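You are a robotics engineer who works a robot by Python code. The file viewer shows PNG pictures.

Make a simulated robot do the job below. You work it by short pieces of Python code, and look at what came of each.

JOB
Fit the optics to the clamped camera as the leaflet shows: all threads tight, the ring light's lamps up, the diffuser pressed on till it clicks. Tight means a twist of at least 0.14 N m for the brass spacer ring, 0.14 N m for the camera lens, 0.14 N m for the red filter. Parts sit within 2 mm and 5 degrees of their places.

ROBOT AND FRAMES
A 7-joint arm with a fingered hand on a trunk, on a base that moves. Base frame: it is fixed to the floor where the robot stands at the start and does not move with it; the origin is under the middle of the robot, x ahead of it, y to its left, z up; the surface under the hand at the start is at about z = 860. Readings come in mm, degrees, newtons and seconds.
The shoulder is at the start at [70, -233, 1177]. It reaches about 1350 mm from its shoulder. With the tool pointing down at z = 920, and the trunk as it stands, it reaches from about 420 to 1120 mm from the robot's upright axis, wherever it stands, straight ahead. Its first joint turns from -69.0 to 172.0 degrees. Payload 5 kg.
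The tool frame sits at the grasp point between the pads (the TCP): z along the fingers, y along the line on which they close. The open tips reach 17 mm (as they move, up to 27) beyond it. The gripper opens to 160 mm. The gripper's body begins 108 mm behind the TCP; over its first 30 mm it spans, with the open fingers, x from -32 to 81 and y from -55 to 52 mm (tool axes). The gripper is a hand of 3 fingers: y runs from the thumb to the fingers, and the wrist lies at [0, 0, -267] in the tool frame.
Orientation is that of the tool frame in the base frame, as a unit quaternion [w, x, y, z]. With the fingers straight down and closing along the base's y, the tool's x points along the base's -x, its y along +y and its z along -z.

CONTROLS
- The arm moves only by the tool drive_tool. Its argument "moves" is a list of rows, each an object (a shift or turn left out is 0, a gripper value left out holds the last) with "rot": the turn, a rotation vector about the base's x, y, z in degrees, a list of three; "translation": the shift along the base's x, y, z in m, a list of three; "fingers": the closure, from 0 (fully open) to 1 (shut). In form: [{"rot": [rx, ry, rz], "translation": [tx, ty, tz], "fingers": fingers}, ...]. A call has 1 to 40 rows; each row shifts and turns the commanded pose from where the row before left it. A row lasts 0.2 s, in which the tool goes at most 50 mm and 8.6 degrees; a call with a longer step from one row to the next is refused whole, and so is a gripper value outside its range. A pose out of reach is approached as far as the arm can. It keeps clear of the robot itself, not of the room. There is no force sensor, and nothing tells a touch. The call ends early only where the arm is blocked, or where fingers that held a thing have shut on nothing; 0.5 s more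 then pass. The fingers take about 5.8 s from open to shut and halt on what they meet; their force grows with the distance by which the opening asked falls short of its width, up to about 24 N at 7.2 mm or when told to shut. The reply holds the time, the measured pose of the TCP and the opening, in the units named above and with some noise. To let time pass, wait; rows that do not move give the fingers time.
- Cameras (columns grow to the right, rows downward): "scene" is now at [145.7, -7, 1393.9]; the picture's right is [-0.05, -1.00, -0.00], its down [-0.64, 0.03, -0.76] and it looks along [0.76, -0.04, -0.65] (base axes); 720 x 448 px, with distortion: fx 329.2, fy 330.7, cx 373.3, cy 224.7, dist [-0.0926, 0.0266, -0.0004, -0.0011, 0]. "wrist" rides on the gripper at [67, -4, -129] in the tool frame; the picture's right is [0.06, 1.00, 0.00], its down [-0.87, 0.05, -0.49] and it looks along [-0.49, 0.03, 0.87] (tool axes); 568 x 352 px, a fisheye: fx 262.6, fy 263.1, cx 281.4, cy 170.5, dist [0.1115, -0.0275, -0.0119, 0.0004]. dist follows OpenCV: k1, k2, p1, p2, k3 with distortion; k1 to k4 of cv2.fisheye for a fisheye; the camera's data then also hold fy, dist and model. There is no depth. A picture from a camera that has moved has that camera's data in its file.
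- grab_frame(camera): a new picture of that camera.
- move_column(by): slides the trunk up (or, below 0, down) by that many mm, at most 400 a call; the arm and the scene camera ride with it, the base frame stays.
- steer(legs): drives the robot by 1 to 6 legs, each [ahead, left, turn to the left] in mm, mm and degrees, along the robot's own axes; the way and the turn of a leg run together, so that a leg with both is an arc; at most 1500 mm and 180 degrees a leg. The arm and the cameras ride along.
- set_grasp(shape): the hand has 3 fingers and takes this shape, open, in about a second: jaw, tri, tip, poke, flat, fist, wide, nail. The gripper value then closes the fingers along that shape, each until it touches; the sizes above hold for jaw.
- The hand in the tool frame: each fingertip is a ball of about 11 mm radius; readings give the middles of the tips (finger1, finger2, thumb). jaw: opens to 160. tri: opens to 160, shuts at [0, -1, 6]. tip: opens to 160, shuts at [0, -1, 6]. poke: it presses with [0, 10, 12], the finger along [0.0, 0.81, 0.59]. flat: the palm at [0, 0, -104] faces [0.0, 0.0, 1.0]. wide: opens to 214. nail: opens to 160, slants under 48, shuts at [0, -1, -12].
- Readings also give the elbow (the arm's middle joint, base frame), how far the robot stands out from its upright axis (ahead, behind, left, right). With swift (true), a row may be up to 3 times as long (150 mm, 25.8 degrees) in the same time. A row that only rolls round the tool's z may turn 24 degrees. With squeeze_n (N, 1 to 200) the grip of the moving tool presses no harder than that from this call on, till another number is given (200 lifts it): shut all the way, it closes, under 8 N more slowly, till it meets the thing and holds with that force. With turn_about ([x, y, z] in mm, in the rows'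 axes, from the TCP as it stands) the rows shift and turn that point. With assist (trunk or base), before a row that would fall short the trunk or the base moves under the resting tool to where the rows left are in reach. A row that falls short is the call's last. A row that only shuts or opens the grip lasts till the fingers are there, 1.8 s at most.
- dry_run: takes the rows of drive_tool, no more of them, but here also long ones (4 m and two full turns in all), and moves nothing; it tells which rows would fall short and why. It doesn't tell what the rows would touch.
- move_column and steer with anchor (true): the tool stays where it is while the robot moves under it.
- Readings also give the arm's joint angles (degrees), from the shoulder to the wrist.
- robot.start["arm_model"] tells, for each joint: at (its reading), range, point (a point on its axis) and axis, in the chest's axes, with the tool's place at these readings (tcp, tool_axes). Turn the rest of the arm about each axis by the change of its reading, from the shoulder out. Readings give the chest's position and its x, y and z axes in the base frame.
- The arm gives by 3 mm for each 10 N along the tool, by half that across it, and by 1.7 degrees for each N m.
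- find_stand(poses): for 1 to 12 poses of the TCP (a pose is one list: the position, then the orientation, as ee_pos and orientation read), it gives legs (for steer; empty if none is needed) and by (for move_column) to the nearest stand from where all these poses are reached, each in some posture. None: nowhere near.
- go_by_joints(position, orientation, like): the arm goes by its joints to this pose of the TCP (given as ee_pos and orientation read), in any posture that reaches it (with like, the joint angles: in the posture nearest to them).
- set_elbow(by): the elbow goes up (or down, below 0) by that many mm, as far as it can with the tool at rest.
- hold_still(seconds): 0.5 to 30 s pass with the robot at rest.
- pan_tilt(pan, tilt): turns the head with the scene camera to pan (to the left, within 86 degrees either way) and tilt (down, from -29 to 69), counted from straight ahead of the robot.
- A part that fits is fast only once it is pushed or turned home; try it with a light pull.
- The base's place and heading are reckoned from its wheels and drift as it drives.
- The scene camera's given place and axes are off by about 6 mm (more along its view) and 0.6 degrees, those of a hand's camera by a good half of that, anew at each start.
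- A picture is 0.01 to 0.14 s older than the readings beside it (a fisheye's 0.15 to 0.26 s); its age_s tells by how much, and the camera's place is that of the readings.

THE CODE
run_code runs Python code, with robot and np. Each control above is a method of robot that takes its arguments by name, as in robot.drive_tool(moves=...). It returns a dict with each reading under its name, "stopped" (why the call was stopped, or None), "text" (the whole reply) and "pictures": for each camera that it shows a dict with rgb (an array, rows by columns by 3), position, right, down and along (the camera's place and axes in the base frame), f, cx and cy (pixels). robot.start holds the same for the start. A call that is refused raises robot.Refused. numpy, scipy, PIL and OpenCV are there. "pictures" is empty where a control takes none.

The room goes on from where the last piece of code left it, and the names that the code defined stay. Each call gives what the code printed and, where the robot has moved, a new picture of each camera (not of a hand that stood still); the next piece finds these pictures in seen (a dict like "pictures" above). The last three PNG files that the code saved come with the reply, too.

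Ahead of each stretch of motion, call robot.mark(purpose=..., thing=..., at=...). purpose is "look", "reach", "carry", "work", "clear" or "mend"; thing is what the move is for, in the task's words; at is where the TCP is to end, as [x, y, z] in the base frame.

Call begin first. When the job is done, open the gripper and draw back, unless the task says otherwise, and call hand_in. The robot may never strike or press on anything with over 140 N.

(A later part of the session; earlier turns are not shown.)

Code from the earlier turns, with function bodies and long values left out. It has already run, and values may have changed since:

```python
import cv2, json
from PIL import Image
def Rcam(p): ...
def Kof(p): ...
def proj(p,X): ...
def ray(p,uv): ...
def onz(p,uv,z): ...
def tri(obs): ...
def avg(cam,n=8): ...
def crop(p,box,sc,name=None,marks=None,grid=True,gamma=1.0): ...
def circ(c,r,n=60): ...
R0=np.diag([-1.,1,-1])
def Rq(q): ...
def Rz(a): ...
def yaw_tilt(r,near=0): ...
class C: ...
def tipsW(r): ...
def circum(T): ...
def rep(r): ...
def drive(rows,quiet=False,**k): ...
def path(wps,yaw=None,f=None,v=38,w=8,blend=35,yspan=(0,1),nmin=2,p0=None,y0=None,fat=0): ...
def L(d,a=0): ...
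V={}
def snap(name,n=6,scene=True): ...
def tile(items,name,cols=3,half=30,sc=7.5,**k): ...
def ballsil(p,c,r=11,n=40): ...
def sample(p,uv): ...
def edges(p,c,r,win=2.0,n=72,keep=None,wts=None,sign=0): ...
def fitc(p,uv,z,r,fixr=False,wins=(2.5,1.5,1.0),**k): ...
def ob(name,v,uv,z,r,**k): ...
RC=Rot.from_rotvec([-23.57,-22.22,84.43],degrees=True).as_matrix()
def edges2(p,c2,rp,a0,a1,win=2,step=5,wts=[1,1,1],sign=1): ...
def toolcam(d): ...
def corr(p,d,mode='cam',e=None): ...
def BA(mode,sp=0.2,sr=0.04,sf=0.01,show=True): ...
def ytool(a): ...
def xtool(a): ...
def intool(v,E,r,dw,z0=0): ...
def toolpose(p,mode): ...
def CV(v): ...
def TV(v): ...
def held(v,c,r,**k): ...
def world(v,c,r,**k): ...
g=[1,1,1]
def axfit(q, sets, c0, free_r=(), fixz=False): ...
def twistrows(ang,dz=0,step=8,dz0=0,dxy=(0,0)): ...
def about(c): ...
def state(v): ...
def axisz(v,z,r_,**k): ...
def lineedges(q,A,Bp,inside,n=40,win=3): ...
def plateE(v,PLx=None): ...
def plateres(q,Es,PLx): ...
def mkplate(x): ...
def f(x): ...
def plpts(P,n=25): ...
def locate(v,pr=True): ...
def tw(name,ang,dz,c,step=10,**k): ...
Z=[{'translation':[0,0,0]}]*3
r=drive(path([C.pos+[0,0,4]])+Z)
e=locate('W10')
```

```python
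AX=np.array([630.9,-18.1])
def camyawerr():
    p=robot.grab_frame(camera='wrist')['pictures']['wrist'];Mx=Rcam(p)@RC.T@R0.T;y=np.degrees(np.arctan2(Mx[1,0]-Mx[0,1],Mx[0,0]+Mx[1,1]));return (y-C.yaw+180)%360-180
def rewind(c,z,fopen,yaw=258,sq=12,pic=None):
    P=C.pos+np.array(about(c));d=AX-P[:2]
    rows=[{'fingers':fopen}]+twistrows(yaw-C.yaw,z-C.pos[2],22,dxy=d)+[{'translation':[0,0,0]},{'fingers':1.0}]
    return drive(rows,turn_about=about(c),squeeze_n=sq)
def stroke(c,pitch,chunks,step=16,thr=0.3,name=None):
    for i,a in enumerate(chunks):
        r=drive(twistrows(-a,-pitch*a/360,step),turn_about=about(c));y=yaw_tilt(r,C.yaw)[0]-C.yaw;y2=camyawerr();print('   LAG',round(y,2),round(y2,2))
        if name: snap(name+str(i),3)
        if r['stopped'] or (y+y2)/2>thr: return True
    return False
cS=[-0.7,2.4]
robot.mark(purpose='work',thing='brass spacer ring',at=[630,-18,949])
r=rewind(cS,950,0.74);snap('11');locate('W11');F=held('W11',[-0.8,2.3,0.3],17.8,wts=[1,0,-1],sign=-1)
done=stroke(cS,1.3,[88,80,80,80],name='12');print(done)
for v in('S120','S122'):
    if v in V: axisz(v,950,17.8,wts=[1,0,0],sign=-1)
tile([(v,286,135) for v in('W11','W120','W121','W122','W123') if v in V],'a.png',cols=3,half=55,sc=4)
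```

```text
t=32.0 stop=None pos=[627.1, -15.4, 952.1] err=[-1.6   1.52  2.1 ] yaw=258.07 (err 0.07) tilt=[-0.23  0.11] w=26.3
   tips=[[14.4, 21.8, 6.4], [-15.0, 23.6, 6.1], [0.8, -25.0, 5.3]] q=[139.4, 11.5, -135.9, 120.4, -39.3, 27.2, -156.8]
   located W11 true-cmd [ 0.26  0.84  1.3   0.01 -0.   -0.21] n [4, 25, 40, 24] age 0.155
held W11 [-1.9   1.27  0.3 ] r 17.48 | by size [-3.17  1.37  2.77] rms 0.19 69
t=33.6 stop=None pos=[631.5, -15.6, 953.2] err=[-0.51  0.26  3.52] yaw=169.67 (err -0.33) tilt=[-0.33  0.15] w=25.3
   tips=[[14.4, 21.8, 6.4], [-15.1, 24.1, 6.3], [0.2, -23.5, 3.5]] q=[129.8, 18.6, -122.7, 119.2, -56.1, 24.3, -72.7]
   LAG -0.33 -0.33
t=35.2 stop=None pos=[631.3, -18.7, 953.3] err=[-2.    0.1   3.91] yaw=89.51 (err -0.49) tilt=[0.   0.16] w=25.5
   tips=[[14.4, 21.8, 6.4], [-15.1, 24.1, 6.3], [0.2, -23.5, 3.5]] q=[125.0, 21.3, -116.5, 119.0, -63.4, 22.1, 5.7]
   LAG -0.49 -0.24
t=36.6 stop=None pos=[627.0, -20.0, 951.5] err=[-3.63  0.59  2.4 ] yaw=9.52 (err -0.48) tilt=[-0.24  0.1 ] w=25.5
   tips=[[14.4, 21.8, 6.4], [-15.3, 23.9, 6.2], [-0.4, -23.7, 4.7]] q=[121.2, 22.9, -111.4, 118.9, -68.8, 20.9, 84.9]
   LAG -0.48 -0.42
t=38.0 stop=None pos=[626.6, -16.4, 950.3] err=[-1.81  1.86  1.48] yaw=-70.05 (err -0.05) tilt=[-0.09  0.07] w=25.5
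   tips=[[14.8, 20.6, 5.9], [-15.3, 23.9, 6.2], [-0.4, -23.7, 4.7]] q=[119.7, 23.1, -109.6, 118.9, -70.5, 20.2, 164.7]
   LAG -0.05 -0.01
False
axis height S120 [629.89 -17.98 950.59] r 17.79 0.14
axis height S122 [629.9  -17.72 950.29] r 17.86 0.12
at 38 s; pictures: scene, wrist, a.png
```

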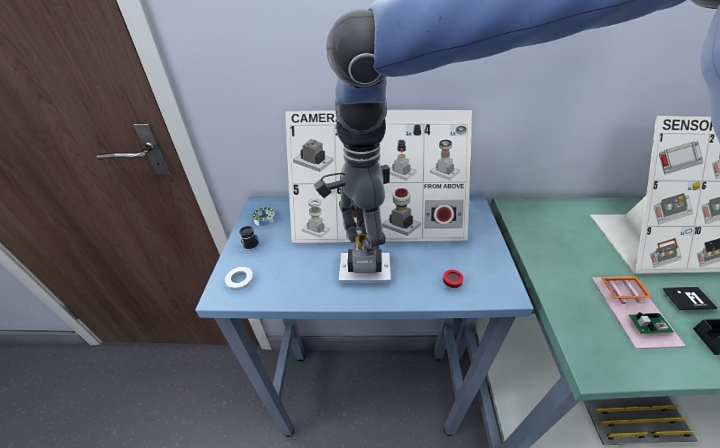

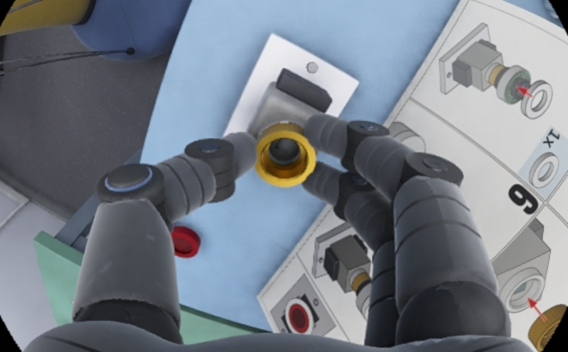

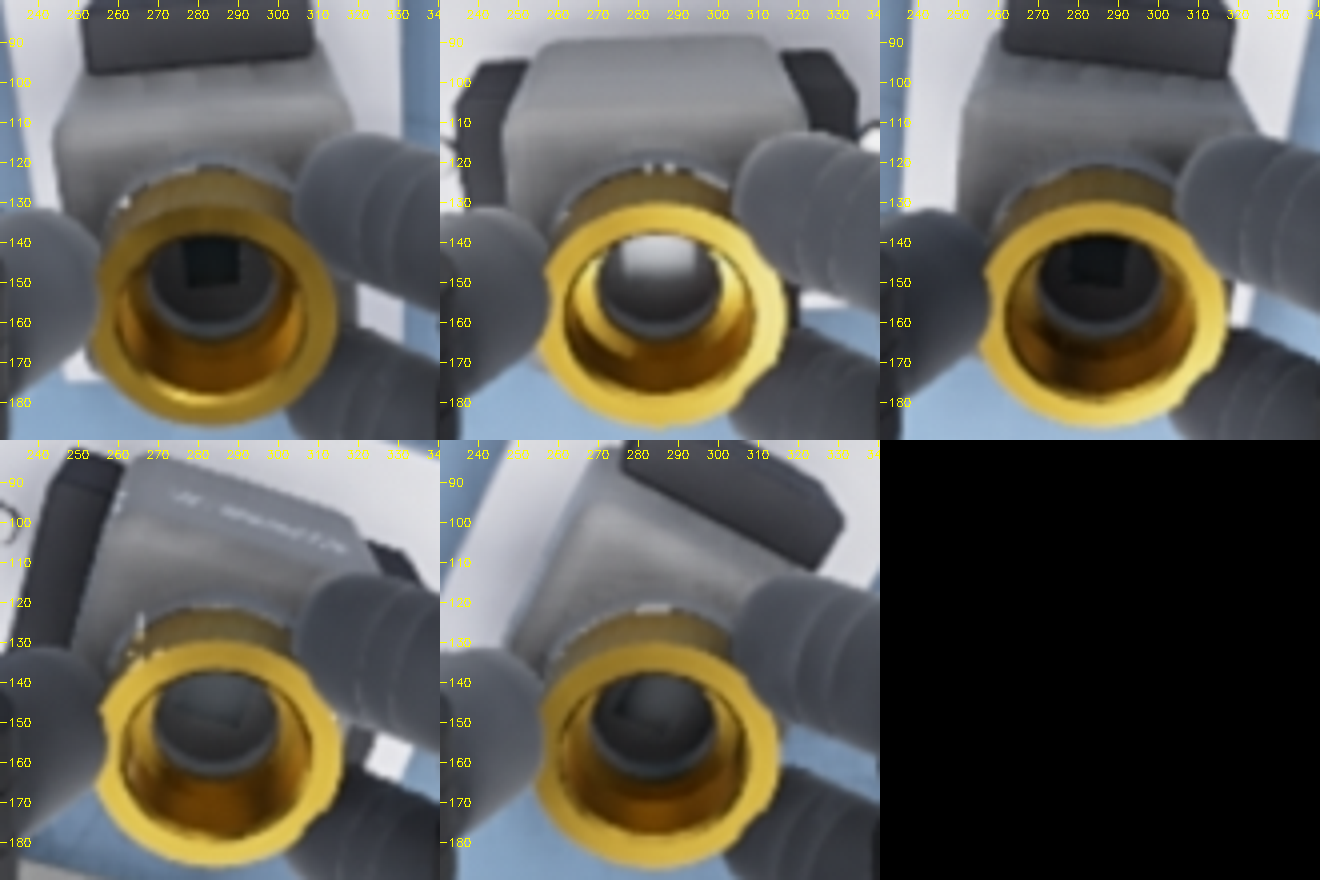

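```python
def tipfit(v,ref=None):
    r_=V[v]['r'];out=[]
    # centres of the dark distal joint hubs by template matching against a reference view
    A=V[ref]['rgb'].mean(2).astype(np.float32);Bm=V[v]['rgb'].mean(2).astype(np.float32)
    gm=lambda I:cv2.GaussianBlur(np.sqrt(np.hypot(cv2.Sobel(np.log(I+10),5,1,0),cv2.Sobel(np.log(I+10),5,0,1))),(0,0),.7)
    A,Bm=gm(A),gm(Bm)
    for x0,y0,x1,y1 in[(186,138,238,200),(346,119,395,150),(335,170,378,200)]:
        up=lambda I:cv2.resize(I,None,fx=8,fy=8,interpolation=cv2.INTER_CUBIC)
        m=cv2.matchTemplate(up(Bm[y0-5:y1+5,x0-5:x1+5]),up(A[y0:y1,x0:x1]),cv2.TM_CCOEFF_NORMED);_,mx,_,l=cv2.minMaxLoc(m);out.append((l[0]/8-5,l[1]/8-5))
    return out
for v in('W5','W6','W70','W71','W81','W9','W10','W11','W120','W121','W122','W123'): print(v,tipfit(v,'W9'))
ims=[]
for v in('W9','W11','W120','W121','W122','W123'):
    a=V[v]['rgb'].mean(2);a=(a-cv2.GaussianBlur(a,(0,0),sigmaX=2,sigmaY=0.01))*14+128
    ims.append(np.hstack([crop(np.dstack([a]*3),(255,112,315,137),9),crop(V[v],(255,112,315,137),9)]))
Image.fromarray(np.vstack(ims)).save('a.png')
```

```text
W5 [(1.125, 0.0), (2.5, 0.375), (1.25, -0.375)]
W6 [(1.0, 0.0), (2.125, 0.375), (1.125, -0.25)]
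W70 [(1.375, 0.125), (2.625, 0.5), (1.625, -0.125)]
W71 [(1.125, 0.125), (2.5, 0.5), (1.625, -0.125)]
W81 [(0.0, 0.125), (0.375, 0.125), (0.125, 0.0)]
W9 [(0.0, 0.0), (0.0, 0.0), (0.0, 0.0)]
W10 [(0.0, -0.125), (-0.125, 0.0), (0.0, 0.0)]
W11 [(-1.375, -0.25), (-1.0, -0.125), (0.375, 0.25)]
W120 [(1.0, -0.125), (-0.375, 0.0), (0.375, 0.0)]
W121 [(1.25, -0.125), (0.0, 0.125), (0.375, -0.125)]
W122 [(0.75, -0.125), (-0.25, 0.125), (-0.125, -0.125)]
W123 [(0.25, -0.25), (-1.0, 0.125), (-0.375, 0.0)]
at 38 s; pictures: a.png
```

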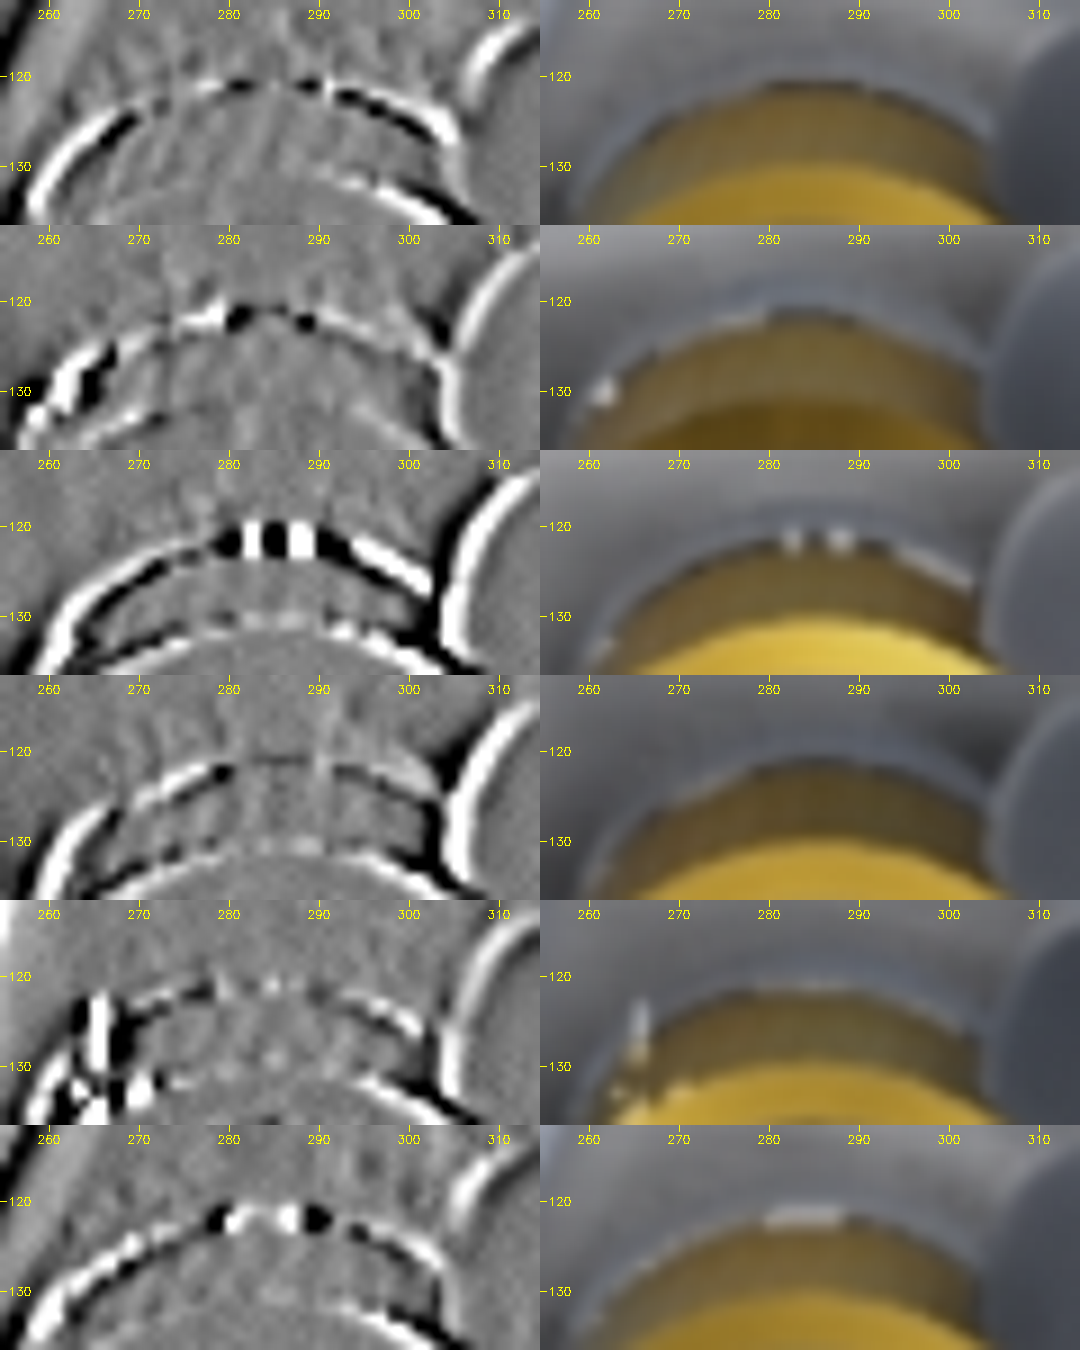

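```python
def easerows(ang,dz=0,step=18,dxy=(0,0),tail=(9,4,1.5),head=(10,)):
    A=abs(ang);rest=A-sum(tail)-sum(head)
    if rest>0:
        n=int(np.ceil(rest/step));a=np.r_[head,np.ones(n)*rest/n,tail]
    else: a=np.r_[head,tail]*A/(sum(tail)+sum(head))
    return [{'rot':[0,0,float(np.sign(ang)*x)],'translation':[dxy[0]*x/A/1000,dxy[1]*x/A/1000,dz*x/A/1000]} for x in a]
def rewind(c,z,fopen,yaw=255,sq=12):
    P=C.pos+np.array(about(c));d=AX-P[:2]
    rows=[{'fingers':fopen}]+easerows(yaw-C.yaw,z-C.pos[2],21,dxy=d,tail=(11,4),head=(12,))+[{'fingers':1.0}]
    return drive(rows,turn_about=about(c),squeeze_n=sq)
def stroke(c,pitch,chunks,step=18,thr=0.25,name=None):
    for i,a in enumerate(chunks):
        r=drive(easerows(-a,-pitch*a/360,step),turn_about=about(c));y=yaw_tilt(r,C.yaw)[0]-C.yaw;y2=camyawerr();print('   LAG',round(y,2),round(y2,2))
        if name: snap(name+str(i),4)
        if r['stopped'] or (y+y2)/2>thr: return True
    return False
robot.mark(purpose='work',thing='brass spacer ring',at=[630,-18,948])
cS=[-0.8,2.2]
r=rewind(cS,948.3,0.74)
done=stroke(cS,0.8,[85,160,75],name='13');print(done)
for v in('S130','S131'):
    if v in V: axisz(v,950,17.8,wts=[1,0,0],sign=-1)
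tile([(v,286,135) for v in('W130','W131','W132') if v in V],'a.png',cols=3,half=45,sc=5)
```

```text
t=44.3 stop=None pos=[626.2, -15.6, 950.5] err=[-2.78  1.16  2.2 ] yaw=255.05 (err 0.05) tilt=[-0.23  0.11] w=25.1
   tips=[[14.8, 23.1, 6.5], [-14.7, 25.1, 5.9], [-0.2, -23.6, 5.5]] q=[135.9, 14.5, -131.2, 120.3, -45.5, 25.9, -155.2]
t=46.2 stop=None pos=[630.0, -14.8, 950.4] err=[-2.07  1.27  2.29] yaw=170.13 (err 0.13) tilt=[-0.35 -0.08] w=24.3
   tips=[[14.8, 23.1, 6.5], [-14.3, 24.2, 6.1], [-0.2, -23.6, 5.5]] q=[130.6, 17.9, -123.9, 119.3, -54.8, 24.4, -72.8]
   LAG 0.13 0.28
t=48.8 stop=None pos=[628.8, -19.4, 949.8] err=[-1.69  1.01  2.04] yaw=9.98 (err -0.02) tilt=[ 0.02 -0.23] w=24.2
   tips=[[14.9, 21.3, 5.5], [-14.3, 24.2, 6.1], [-0.2, -23.6, 5.5]] q=[121.9, 22.5, -112.4, 119.1, -68.0, 20.9, 84.9]
   LAG -0.02 -0.04
t=50.4 stop=None pos=[624.7, -16.5, 950.2] err=[-3.87  1.8   2.61] yaw=-65.25 (err -0.25) tilt=[-0.32 -0.07] w=24.2
   tips=[[14.9, 21.3, 5.5], [-14.3, 24.2, 6.1], [0.4, -24.0, 5.4]] q=[120.8, 22.6, -111.0, 118.9, -69.3, 20.9, 160.0]
   LAG -0.25 -0.16
False
axis height S130 [629.9  -17.59 949.79] r 17.8 0.12
axis height S131 [629.9  -17.66 949.4 ] r 17.93 0.12
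at 50 s; pictures: scene, wrist, a.png
```

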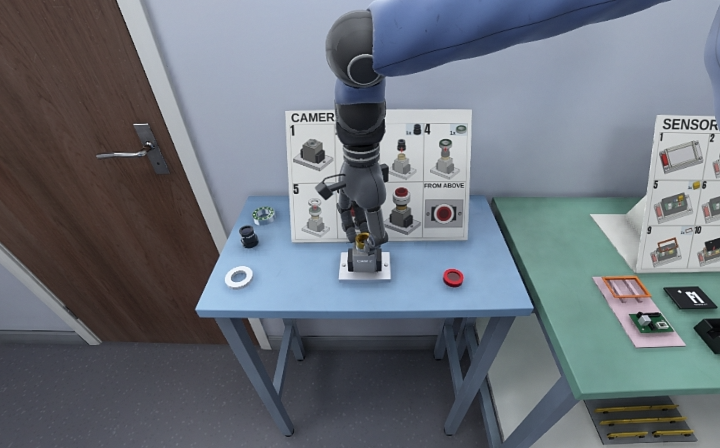

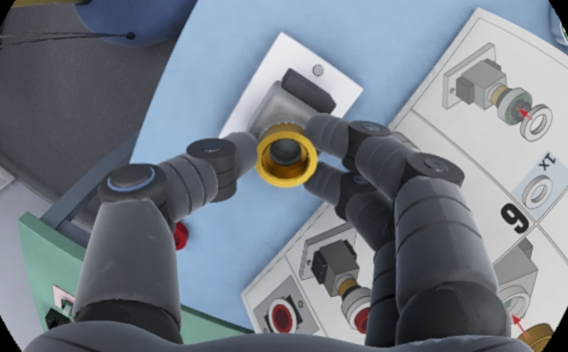

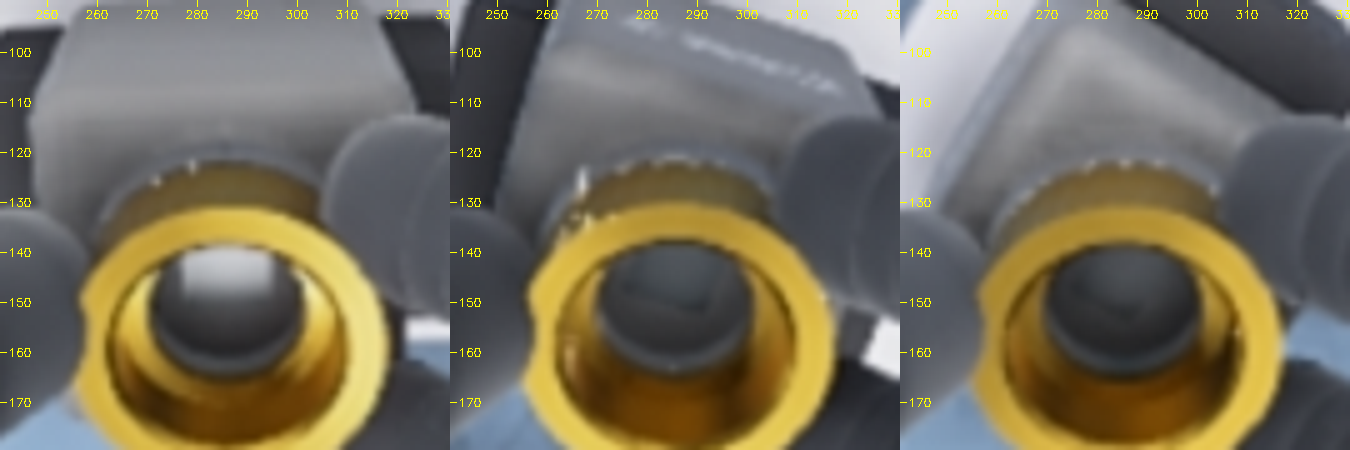

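```python
robot.mark(purpose='work',thing='brass spacer ring',at=[630,-18,948])
r=rewind(cS,948.0,0.74)
done=stroke(cS,0.8,[85,160,75],name='14',thr=0.35);print(done)
for v in('S140','S141'):
    if v in V: axisz(v,949,17.8,wts=[1,0,0],sign=-1)
tile([(v,286,135) for v in('W140','W141','W142') if v in V],'a.png',cols=3,half=45,sc=5)
```

```text
t=56.6 stop=None pos=[625.3, -15.1, 950.2] err=[-3.68  1.66  2.2 ] yaw=254.89 (err -0.11) tilt=[0.02 0.16] w=26.7
   tips=[[15.6, 23.6, 5.9], [-14.3, 24.7, 5.9], [0.4, -24.0, 5.4]] q=[137.0, 13.6, -132.6, 120.6, -43.7, 25.9, -154.7]
t=58.5 stop=None pos=[630.5, -13.4, 950.6] err=[-1.57  2.67  2.79] yaw=170.13 (err 0.13) tilt=[-0.01 -0.11] w=26.0
   tips=[[15.6, 23.6, 5.9], [-14.3, 24.7, 5.9], [0.3, -22.7, 4.6]] q=[129.6, 18.5, -122.6, 119.3, -56.2, 23.9, -73.0]
   LAG 0.13 0.24
t=61.2 stop=None pos=[628.0, -19.8, 949.1] err=[-2.49  0.61  1.64] yaw=10.21 (err 0.21) tilt=[-0.23 -0.02] w=26.2
   tips=[[15.0, 21.6, 6.2], [-14.9, 24.0, 5.9], [-0.1, -24.0, 4.9]] q=[121.2, 22.8, -111.6, 118.9, -68.8, 21.0, 84.3]
   LAG 0.21 0.35
t=63.1 stop=None pos=[625.1, -17.3, 950.5] err=[-3.47  1.    3.21] yaw=-64.78 (err 0.22) tilt=[-0.36  0.5 ] w=27.9
   tips=[[15.4, 21.5, 5.7], [-14.7, 25.0, 5.6], [-0.4, -22.6, 4.7]] q=[119.7, 23.3, -109.4, 119.1, -70.4, 20.2, 159.3]
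   LAG 0.22 0.36
False
axis height S140 [629.89 -17.88 948.98] r 17.86 0.12
axis height S141 [629.9  -17.55 949.26] r 17.8 0.14
at 63 s; pictures: scene, wrist, a.png
```

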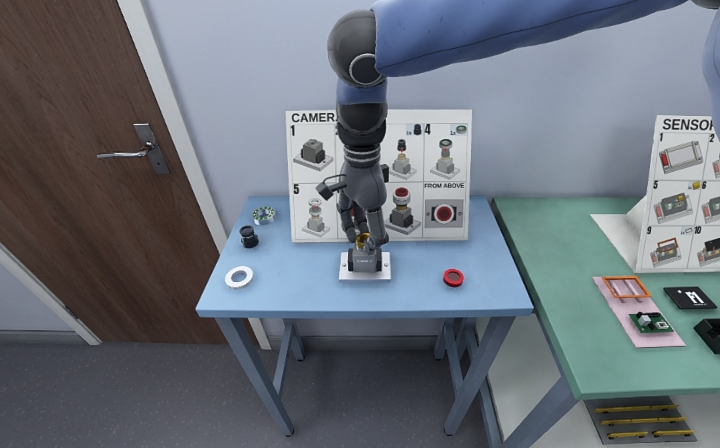

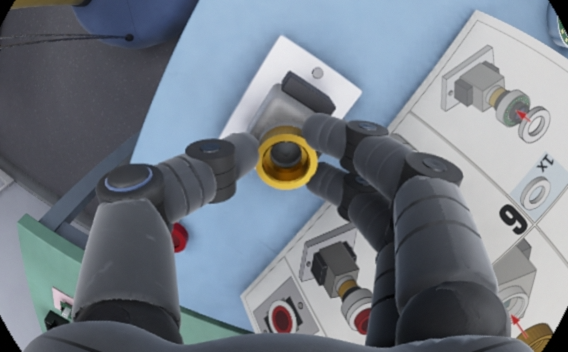

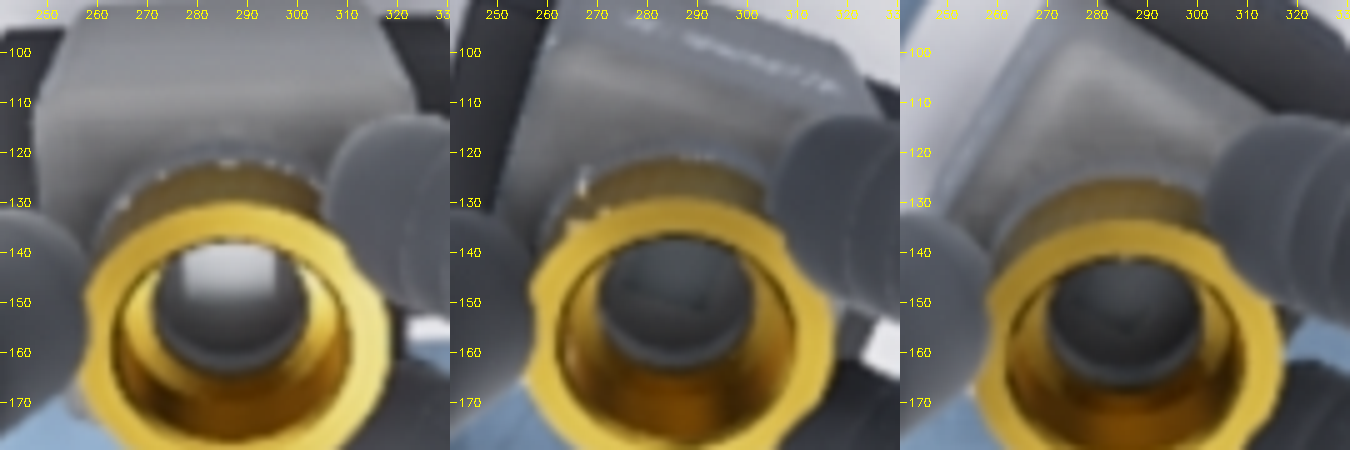

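```python
robot.mark(purpose='work',thing='brass spacer ring',at=C.pos.tolist())
rows=[{'fingers':1.0}]+[{'rot':[0,0,-a]} for a in(2.5,2.5,1.5,1)]
r=drive(rows,turn_about=about(cS),squeeze_n=20);print(camyawerr());snap('15');state('W15');state('W142');state('W132')
tile([('W15',286,145)],'a.png',cols=1,half=55,sc=6)
# lens from earlier views
for v in('W0','W1','W2','W71','W81','W131','W141','W121'): print(v,proj(CV(v),[722,255,885]))
tile([(v,*proj(CV(v),[722,255,882])[0]) for v in('W0','W1','W2','W71','W121','S0')],'b.png',half=24,sc=9,gamma=0.6)
```

```text
t=64.2 stop=None pos=[625.2, -16.9, 950.6] err=[-3.36  1.1   3.31] yaw=-71.45 (err 1.05) tilt=[-0.21  0.29] w=26.5
   tips=[[15.5, 20.4, 4.9], [-14.7, 25.0, 5.6], [-0.4, -22.6, 4.7]] q=[119.4, 23.4, -109.2, 119.0, -70.6, 20.1, 166.1]
1.0576694829675546
   cmd [628.56 -18.   947.29] -72.5 cam-err [-4.07  0.98  2.7 ] cam yaw err 1.06 tilt [-0.2   0.39]
   cmd [628.57 -18.3  947.29] -65.0 cam-err [-3.26  0.86  2.97] cam yaw err 0.36 tilt [-0.2   0.31]
   cmd [628.57 -18.3  947.59] -65.0 cam-err [-1.05 -1.09  2.37] cam yaw err -0.16 tilt [-0.45 -0.2 ]
W0 [[387.44  99.02]]
W1 [[333.23 278.34]]
W2 [[ 40.9  293.97]]
W71 [[222.51 313.65]]
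W81 [[477.95 247.81]]
W131 [[478.21 248.38]]
W141 [[478.33 248.55]]
W121 [[205.07 309.64]]
at 64 s; pictures: scene, wrist, a.png, b.png
```

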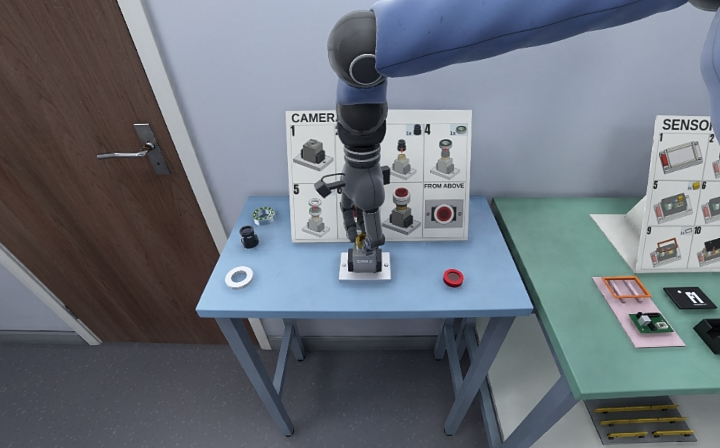

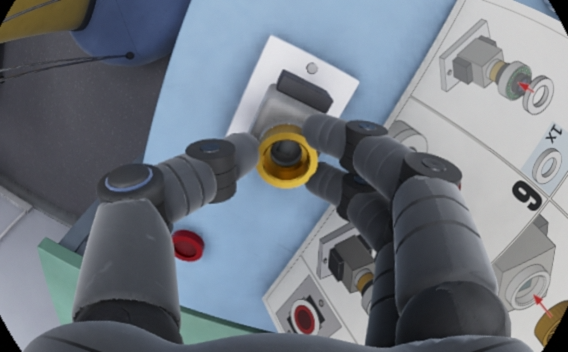

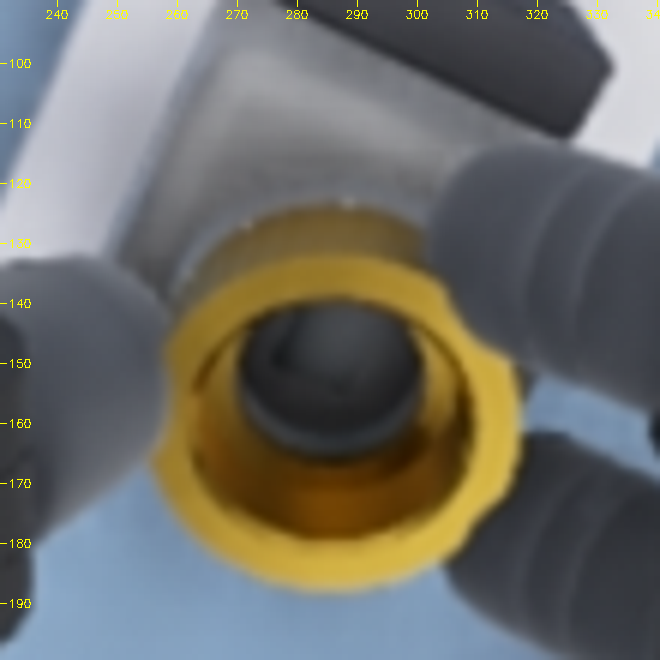

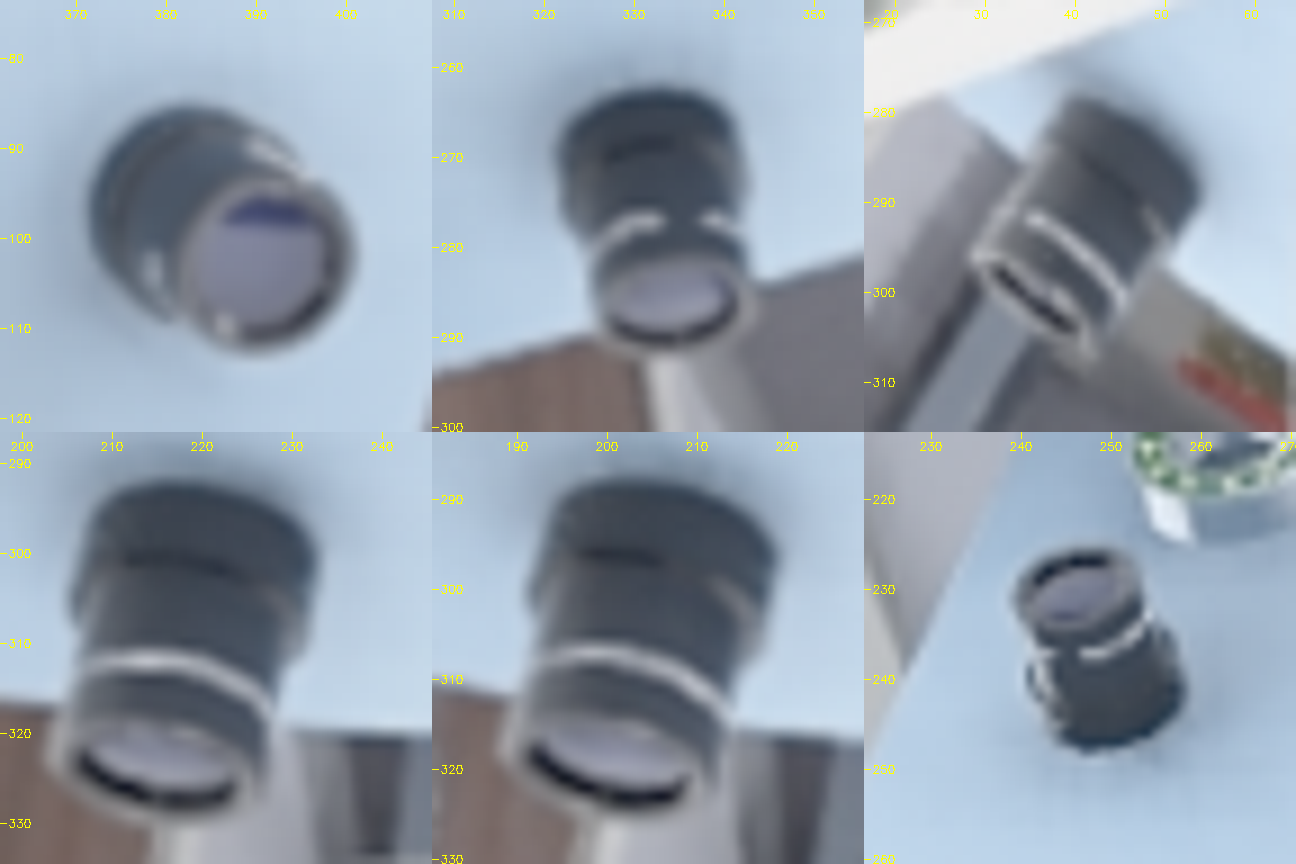

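```python
Lt,e=tri([(CV('W0'),(391.2,103)),(CV('W1'),(333.8,286.2)),(CV('S0'),(246.2,230.0)),(CV('W2'),(36.2,300.8))]);print(Lt,e)
robot.mark(purpose='clear',thing='brass spacer ring',at=(C.pos+[0,0,30]).tolist())
r=drive([{'fingers':0.72}],quiet=True)
tg=np.r_[Lt[:2],945]-2*ytool(85)
robot.mark(purpose='reach',thing='camera lens',at=tg.tolist())
rows=path([C.pos+[0,0,50],[tg[0]-12,tg[1]-15,990],tg],yaw=85,f=0.62,blend=45,w=8.5,yspan=(0.03,0.97))+Z[:2]
print(robot.dry_run(moves=rows)['text'])
r=drive(rows);snap('16')
F=world('W16',Lt,15.5,wts=g,sign=0)
crop(V['W16'],(200,30,380,170),7,'a.png',marks=F['marks'],gamma=0.6)
```

```text
[723.16 254.27 902.91] [array([-0.23, -0.34]), array([0.1 , 0.27]), array([-0.06,  0.17]), array([-0.35, -0.18])]
every row is in reach
fingertips at the last pose, as now bent (base frame): [[690.0, 243.0, 942.0], [693.0, 273.0, 942.0], [757.0, 252.0, 944.0]]
t=71.0 stop=None pos=[723.4, 255.5, 948.4] err=[-1.75  1.41  3.4 ] yaw=85.06 (err 0.06) tilt=[0.01 0.16] w=61.3
   tips=[[15.2, 41.0, 5.1], [-15.2, 41.1, 6.2], [0.0, -41.8, 4.1]] q=[126.6, -9.7, -124.2, 87.7, -49.9, 37.1, 14.8]
world W16 [724.35 253.82 902.91] r 14.95 rms 0.35 64
at 71 s; pictures: scene, wrist, a.png
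```

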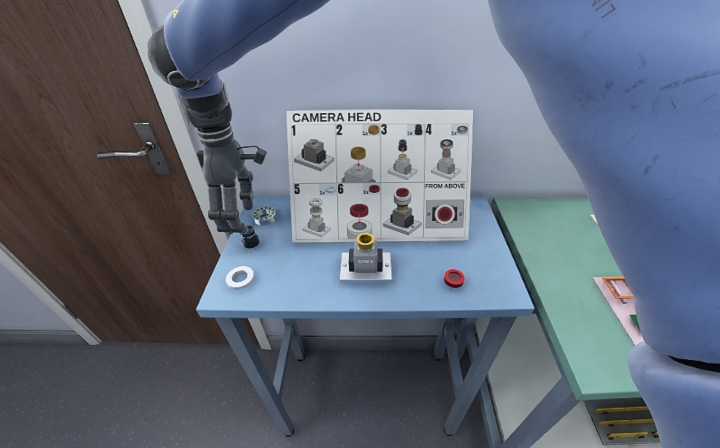

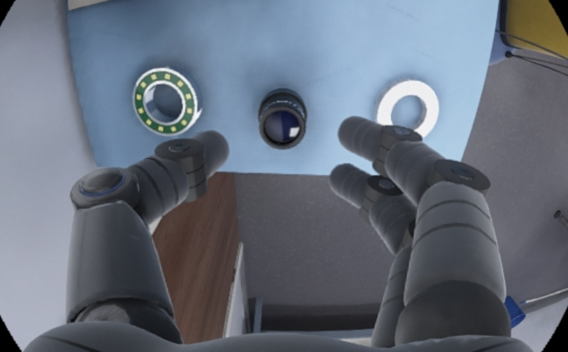

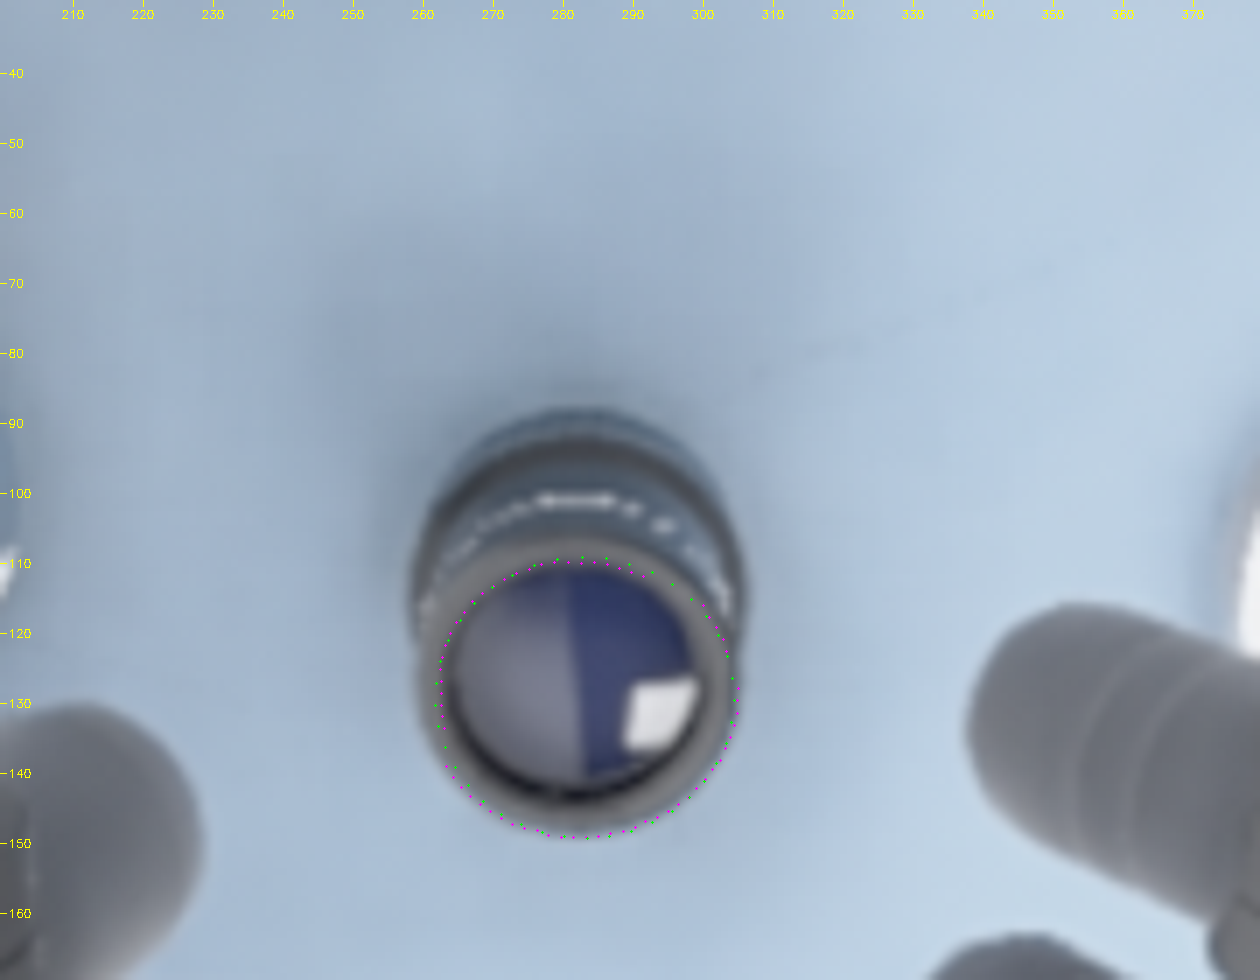

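```python
F=world('W16',[725.3,253,903],16.3,wts=g,sign=1,keep=[(0,180)],wins=(1.5,1,1))
F2=world('W16',[725.3,253,880],18.8,wts=g,sign=1,keep=[(160,205),(335,375)],wins=(1.5,1,1))
F3=world('W16',[725.3,253,880],18.8,wts=g,sign=1,keep=[(160,375)],wins=(1.5,1,1))
F4=world('W16',[725.3,253,864],18.8,wts=g,sign=1,keep=[(225,315)],wins=(1.5,1,1),fixr=True)
G=world('W16',[819,239,877],29.3,wts=g,sign=-1);G2=world('W16',[819,239,877],17,wts=g,sign=1)
H=world('W16',[615,253,868],29.5,wts=[1,0,0],sign=-1,keep=[(170,400)]);H2=world('W16',[615,253,868],17,wts=[1,0,0],sign=1,keep=[(130,420)])
tile([('W16',282,118,F['marks']+F3['marks']+F4['marks']),('W16',165,102,G['marks']+G2['marks']),('W16',408,110,H['marks']+H2['marks']),('W16',165,102)],'a.png',cols=2,half=42,sc=7,gamma=.7)
axisz('S16',949,17.8,wts=[1,0,0],sign=-1)
for v in('W0','S0','S4'): world(v,[818,239,877],29.3,wts=g,sign=-1)
tile([('S16',365,243),('W71',294,301),('W121',278,301),('S16',265,215)],'b.png',cols=2,half=26,sc=11)
```

```text
world W16 [724.97 252.44 903.  ] r 16.15 rms 0.1 36
world W16 [725.08 251.04 880.  ] r 18.93 rms 0.04 18
world W16 [725.09 250.99 880.  ] r 18.94 rms 0.1 43
world W16 [725.17 254.27 864.  ] r 18.8 rms 0.11 17
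world W16 [820.57 237.1  877.  ] r 28.61 rms 0.1 69
world W16 [820.68 237.1  877.  ] r 16.27 rms 0.1 67
world W16 [616.46 251.92 868.  ] r 29.05 rms 0.09 45
world W16 [616.49 251.87 868.  ] r 16.63 rms 0.1 56
axis height S16 [629.89 -17.89 949.1 ] r 17.82 0.11
world W0 [820.5  239.19 877.  ] r 30.24 rms 0.18 71
world S0 [813.4  235.73 877.  ] r 24.71 rms 0.4 56
world S4 [815.23 235.51 877.  ] r 25.31 rms 0.29 51
at 71 s; pictures: a.png, b.png
```

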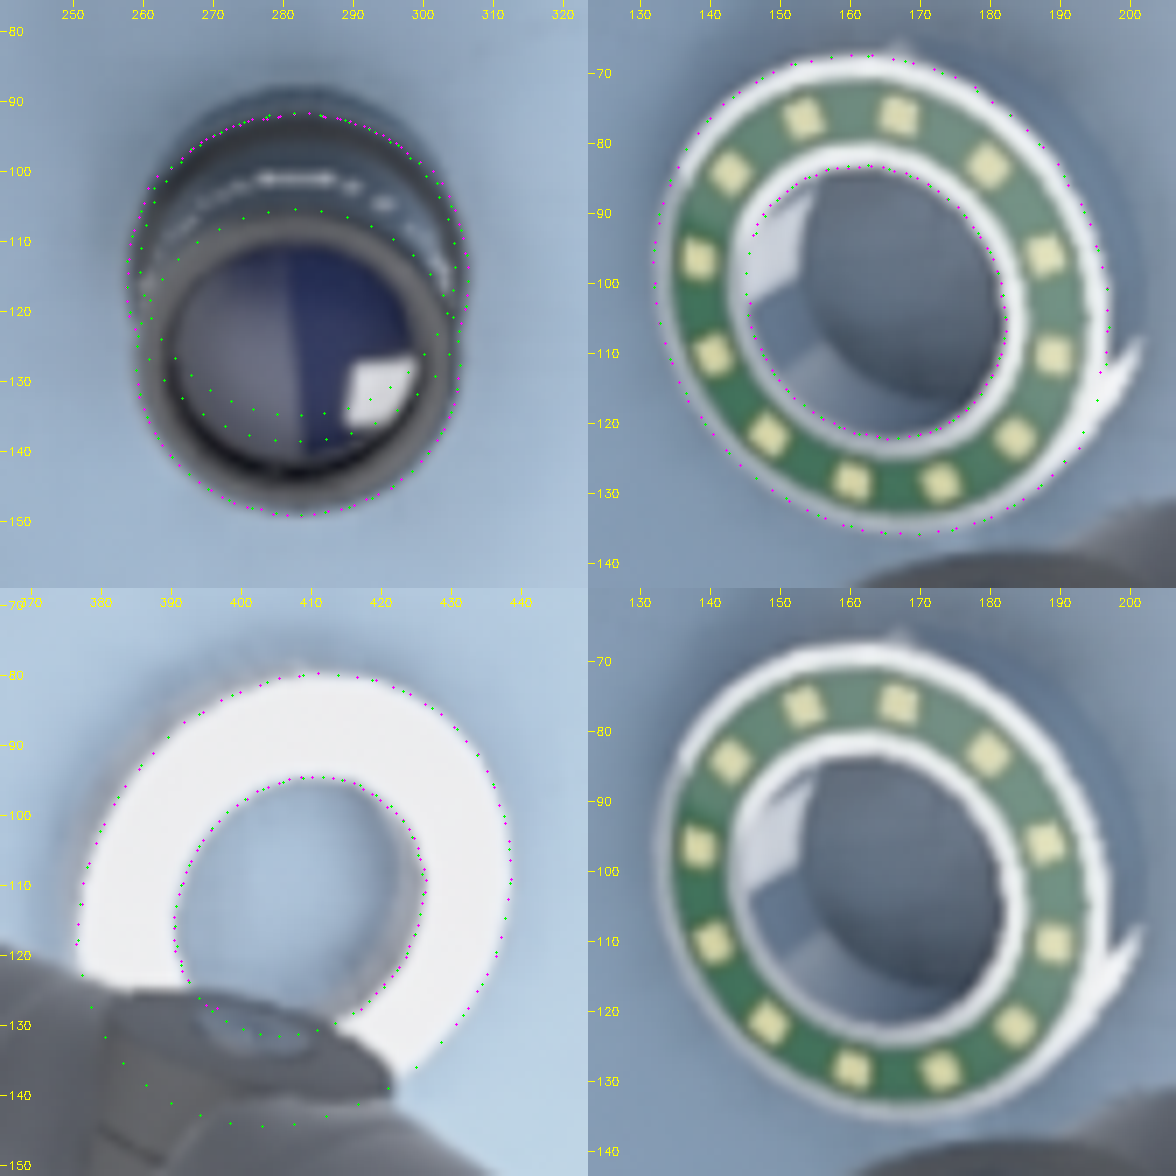

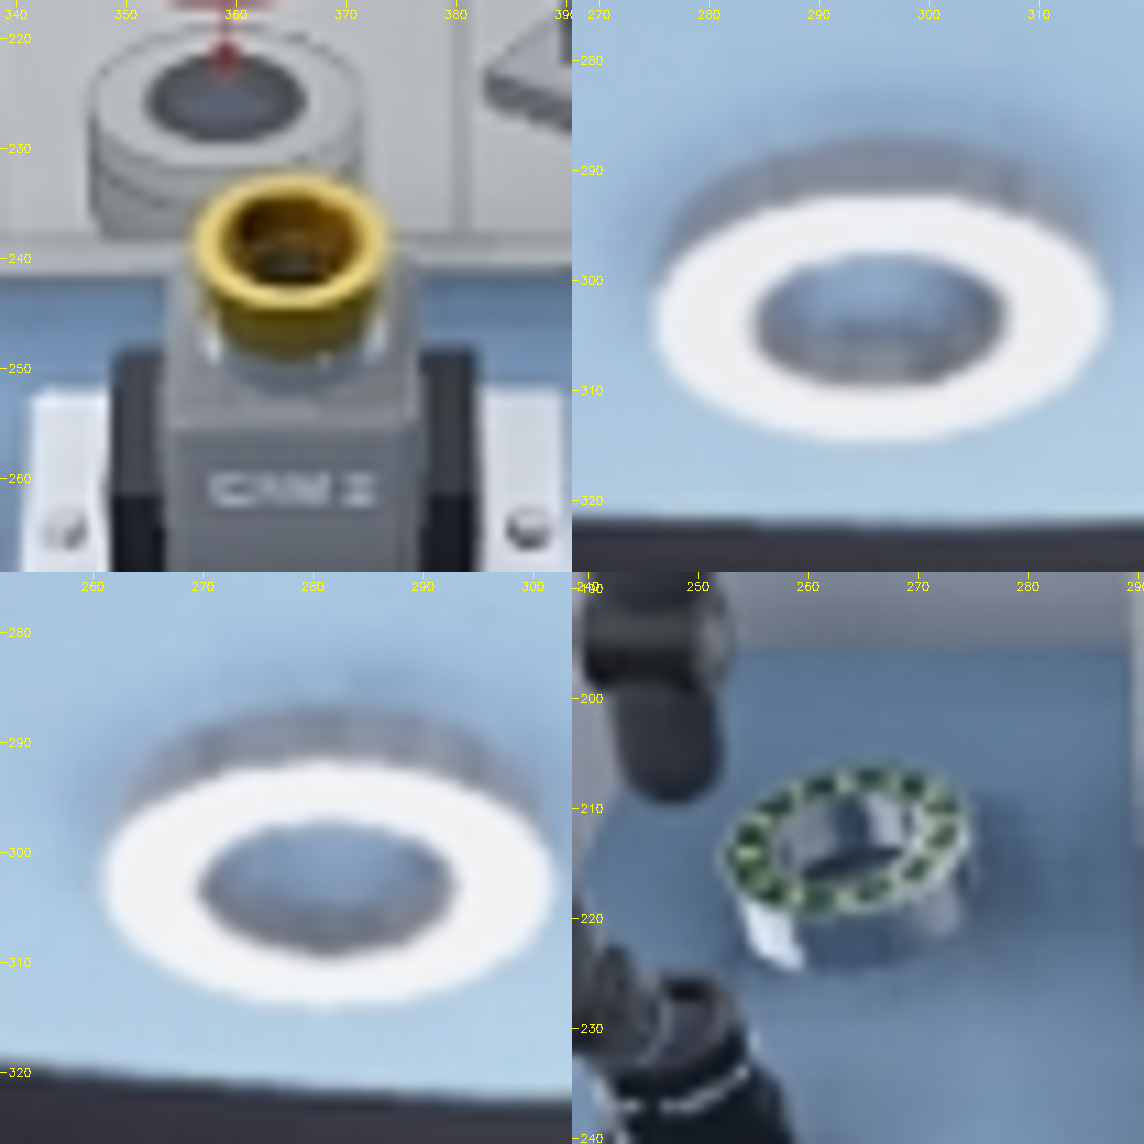

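```python
tg=np.array([725.0,253.2,878.0])-2.0*ytool(85)
robot.mark(purpose='reach',thing='camera lens',at=tg.tolist())
r=drive(path([tg],f=0.68,v=18)+Z[:2]);snap('17');state('W17')
F=held('W17',[0,2,-23],16.3,wts=g,sign=1,keep=[(20,160)])
crop(V['W17'],(190,90,390,230),6,'a.png',marks=F['marks'],gamma=0.6)
G=world('W17',[820.6,237.5,875],29,wts=g,sign=-1)
crop(V['S17'],(205,185,295,275),9,'b.png')
```

```text
t=72.9 stop=None pos=[725.9, 254.1, 880.2] err=[-1.09  1.07  2.2 ] yaw=85.06 (err 0.06) tilt=[0.01 0.16] w=52.3
   tips=[[14.7, 35.8, 5.9], [-14.7, 36.0, 6.1], [-0.2, -37.7, 4.9]] q=[120.2, -9.6, -123.8, 87.4, -51.8, 31.0, 13.7]
   cmd [726.99 253.03 878.  ] 85.0 cam-err [-2.44 -0.17  2.38] cam yaw err 0.14 tilt [-0.03  0.07]
held W17 [ -1.52   2.1  -23.  ] r 16.68 | by size [  0.08   1.95 -25.57] rms 0.11 27
world W17 [821.99 238.48 875.  ] r 28.94 rms 0.11 51
at 73 s; pictures: scene, wrist, a.png, b.png
```

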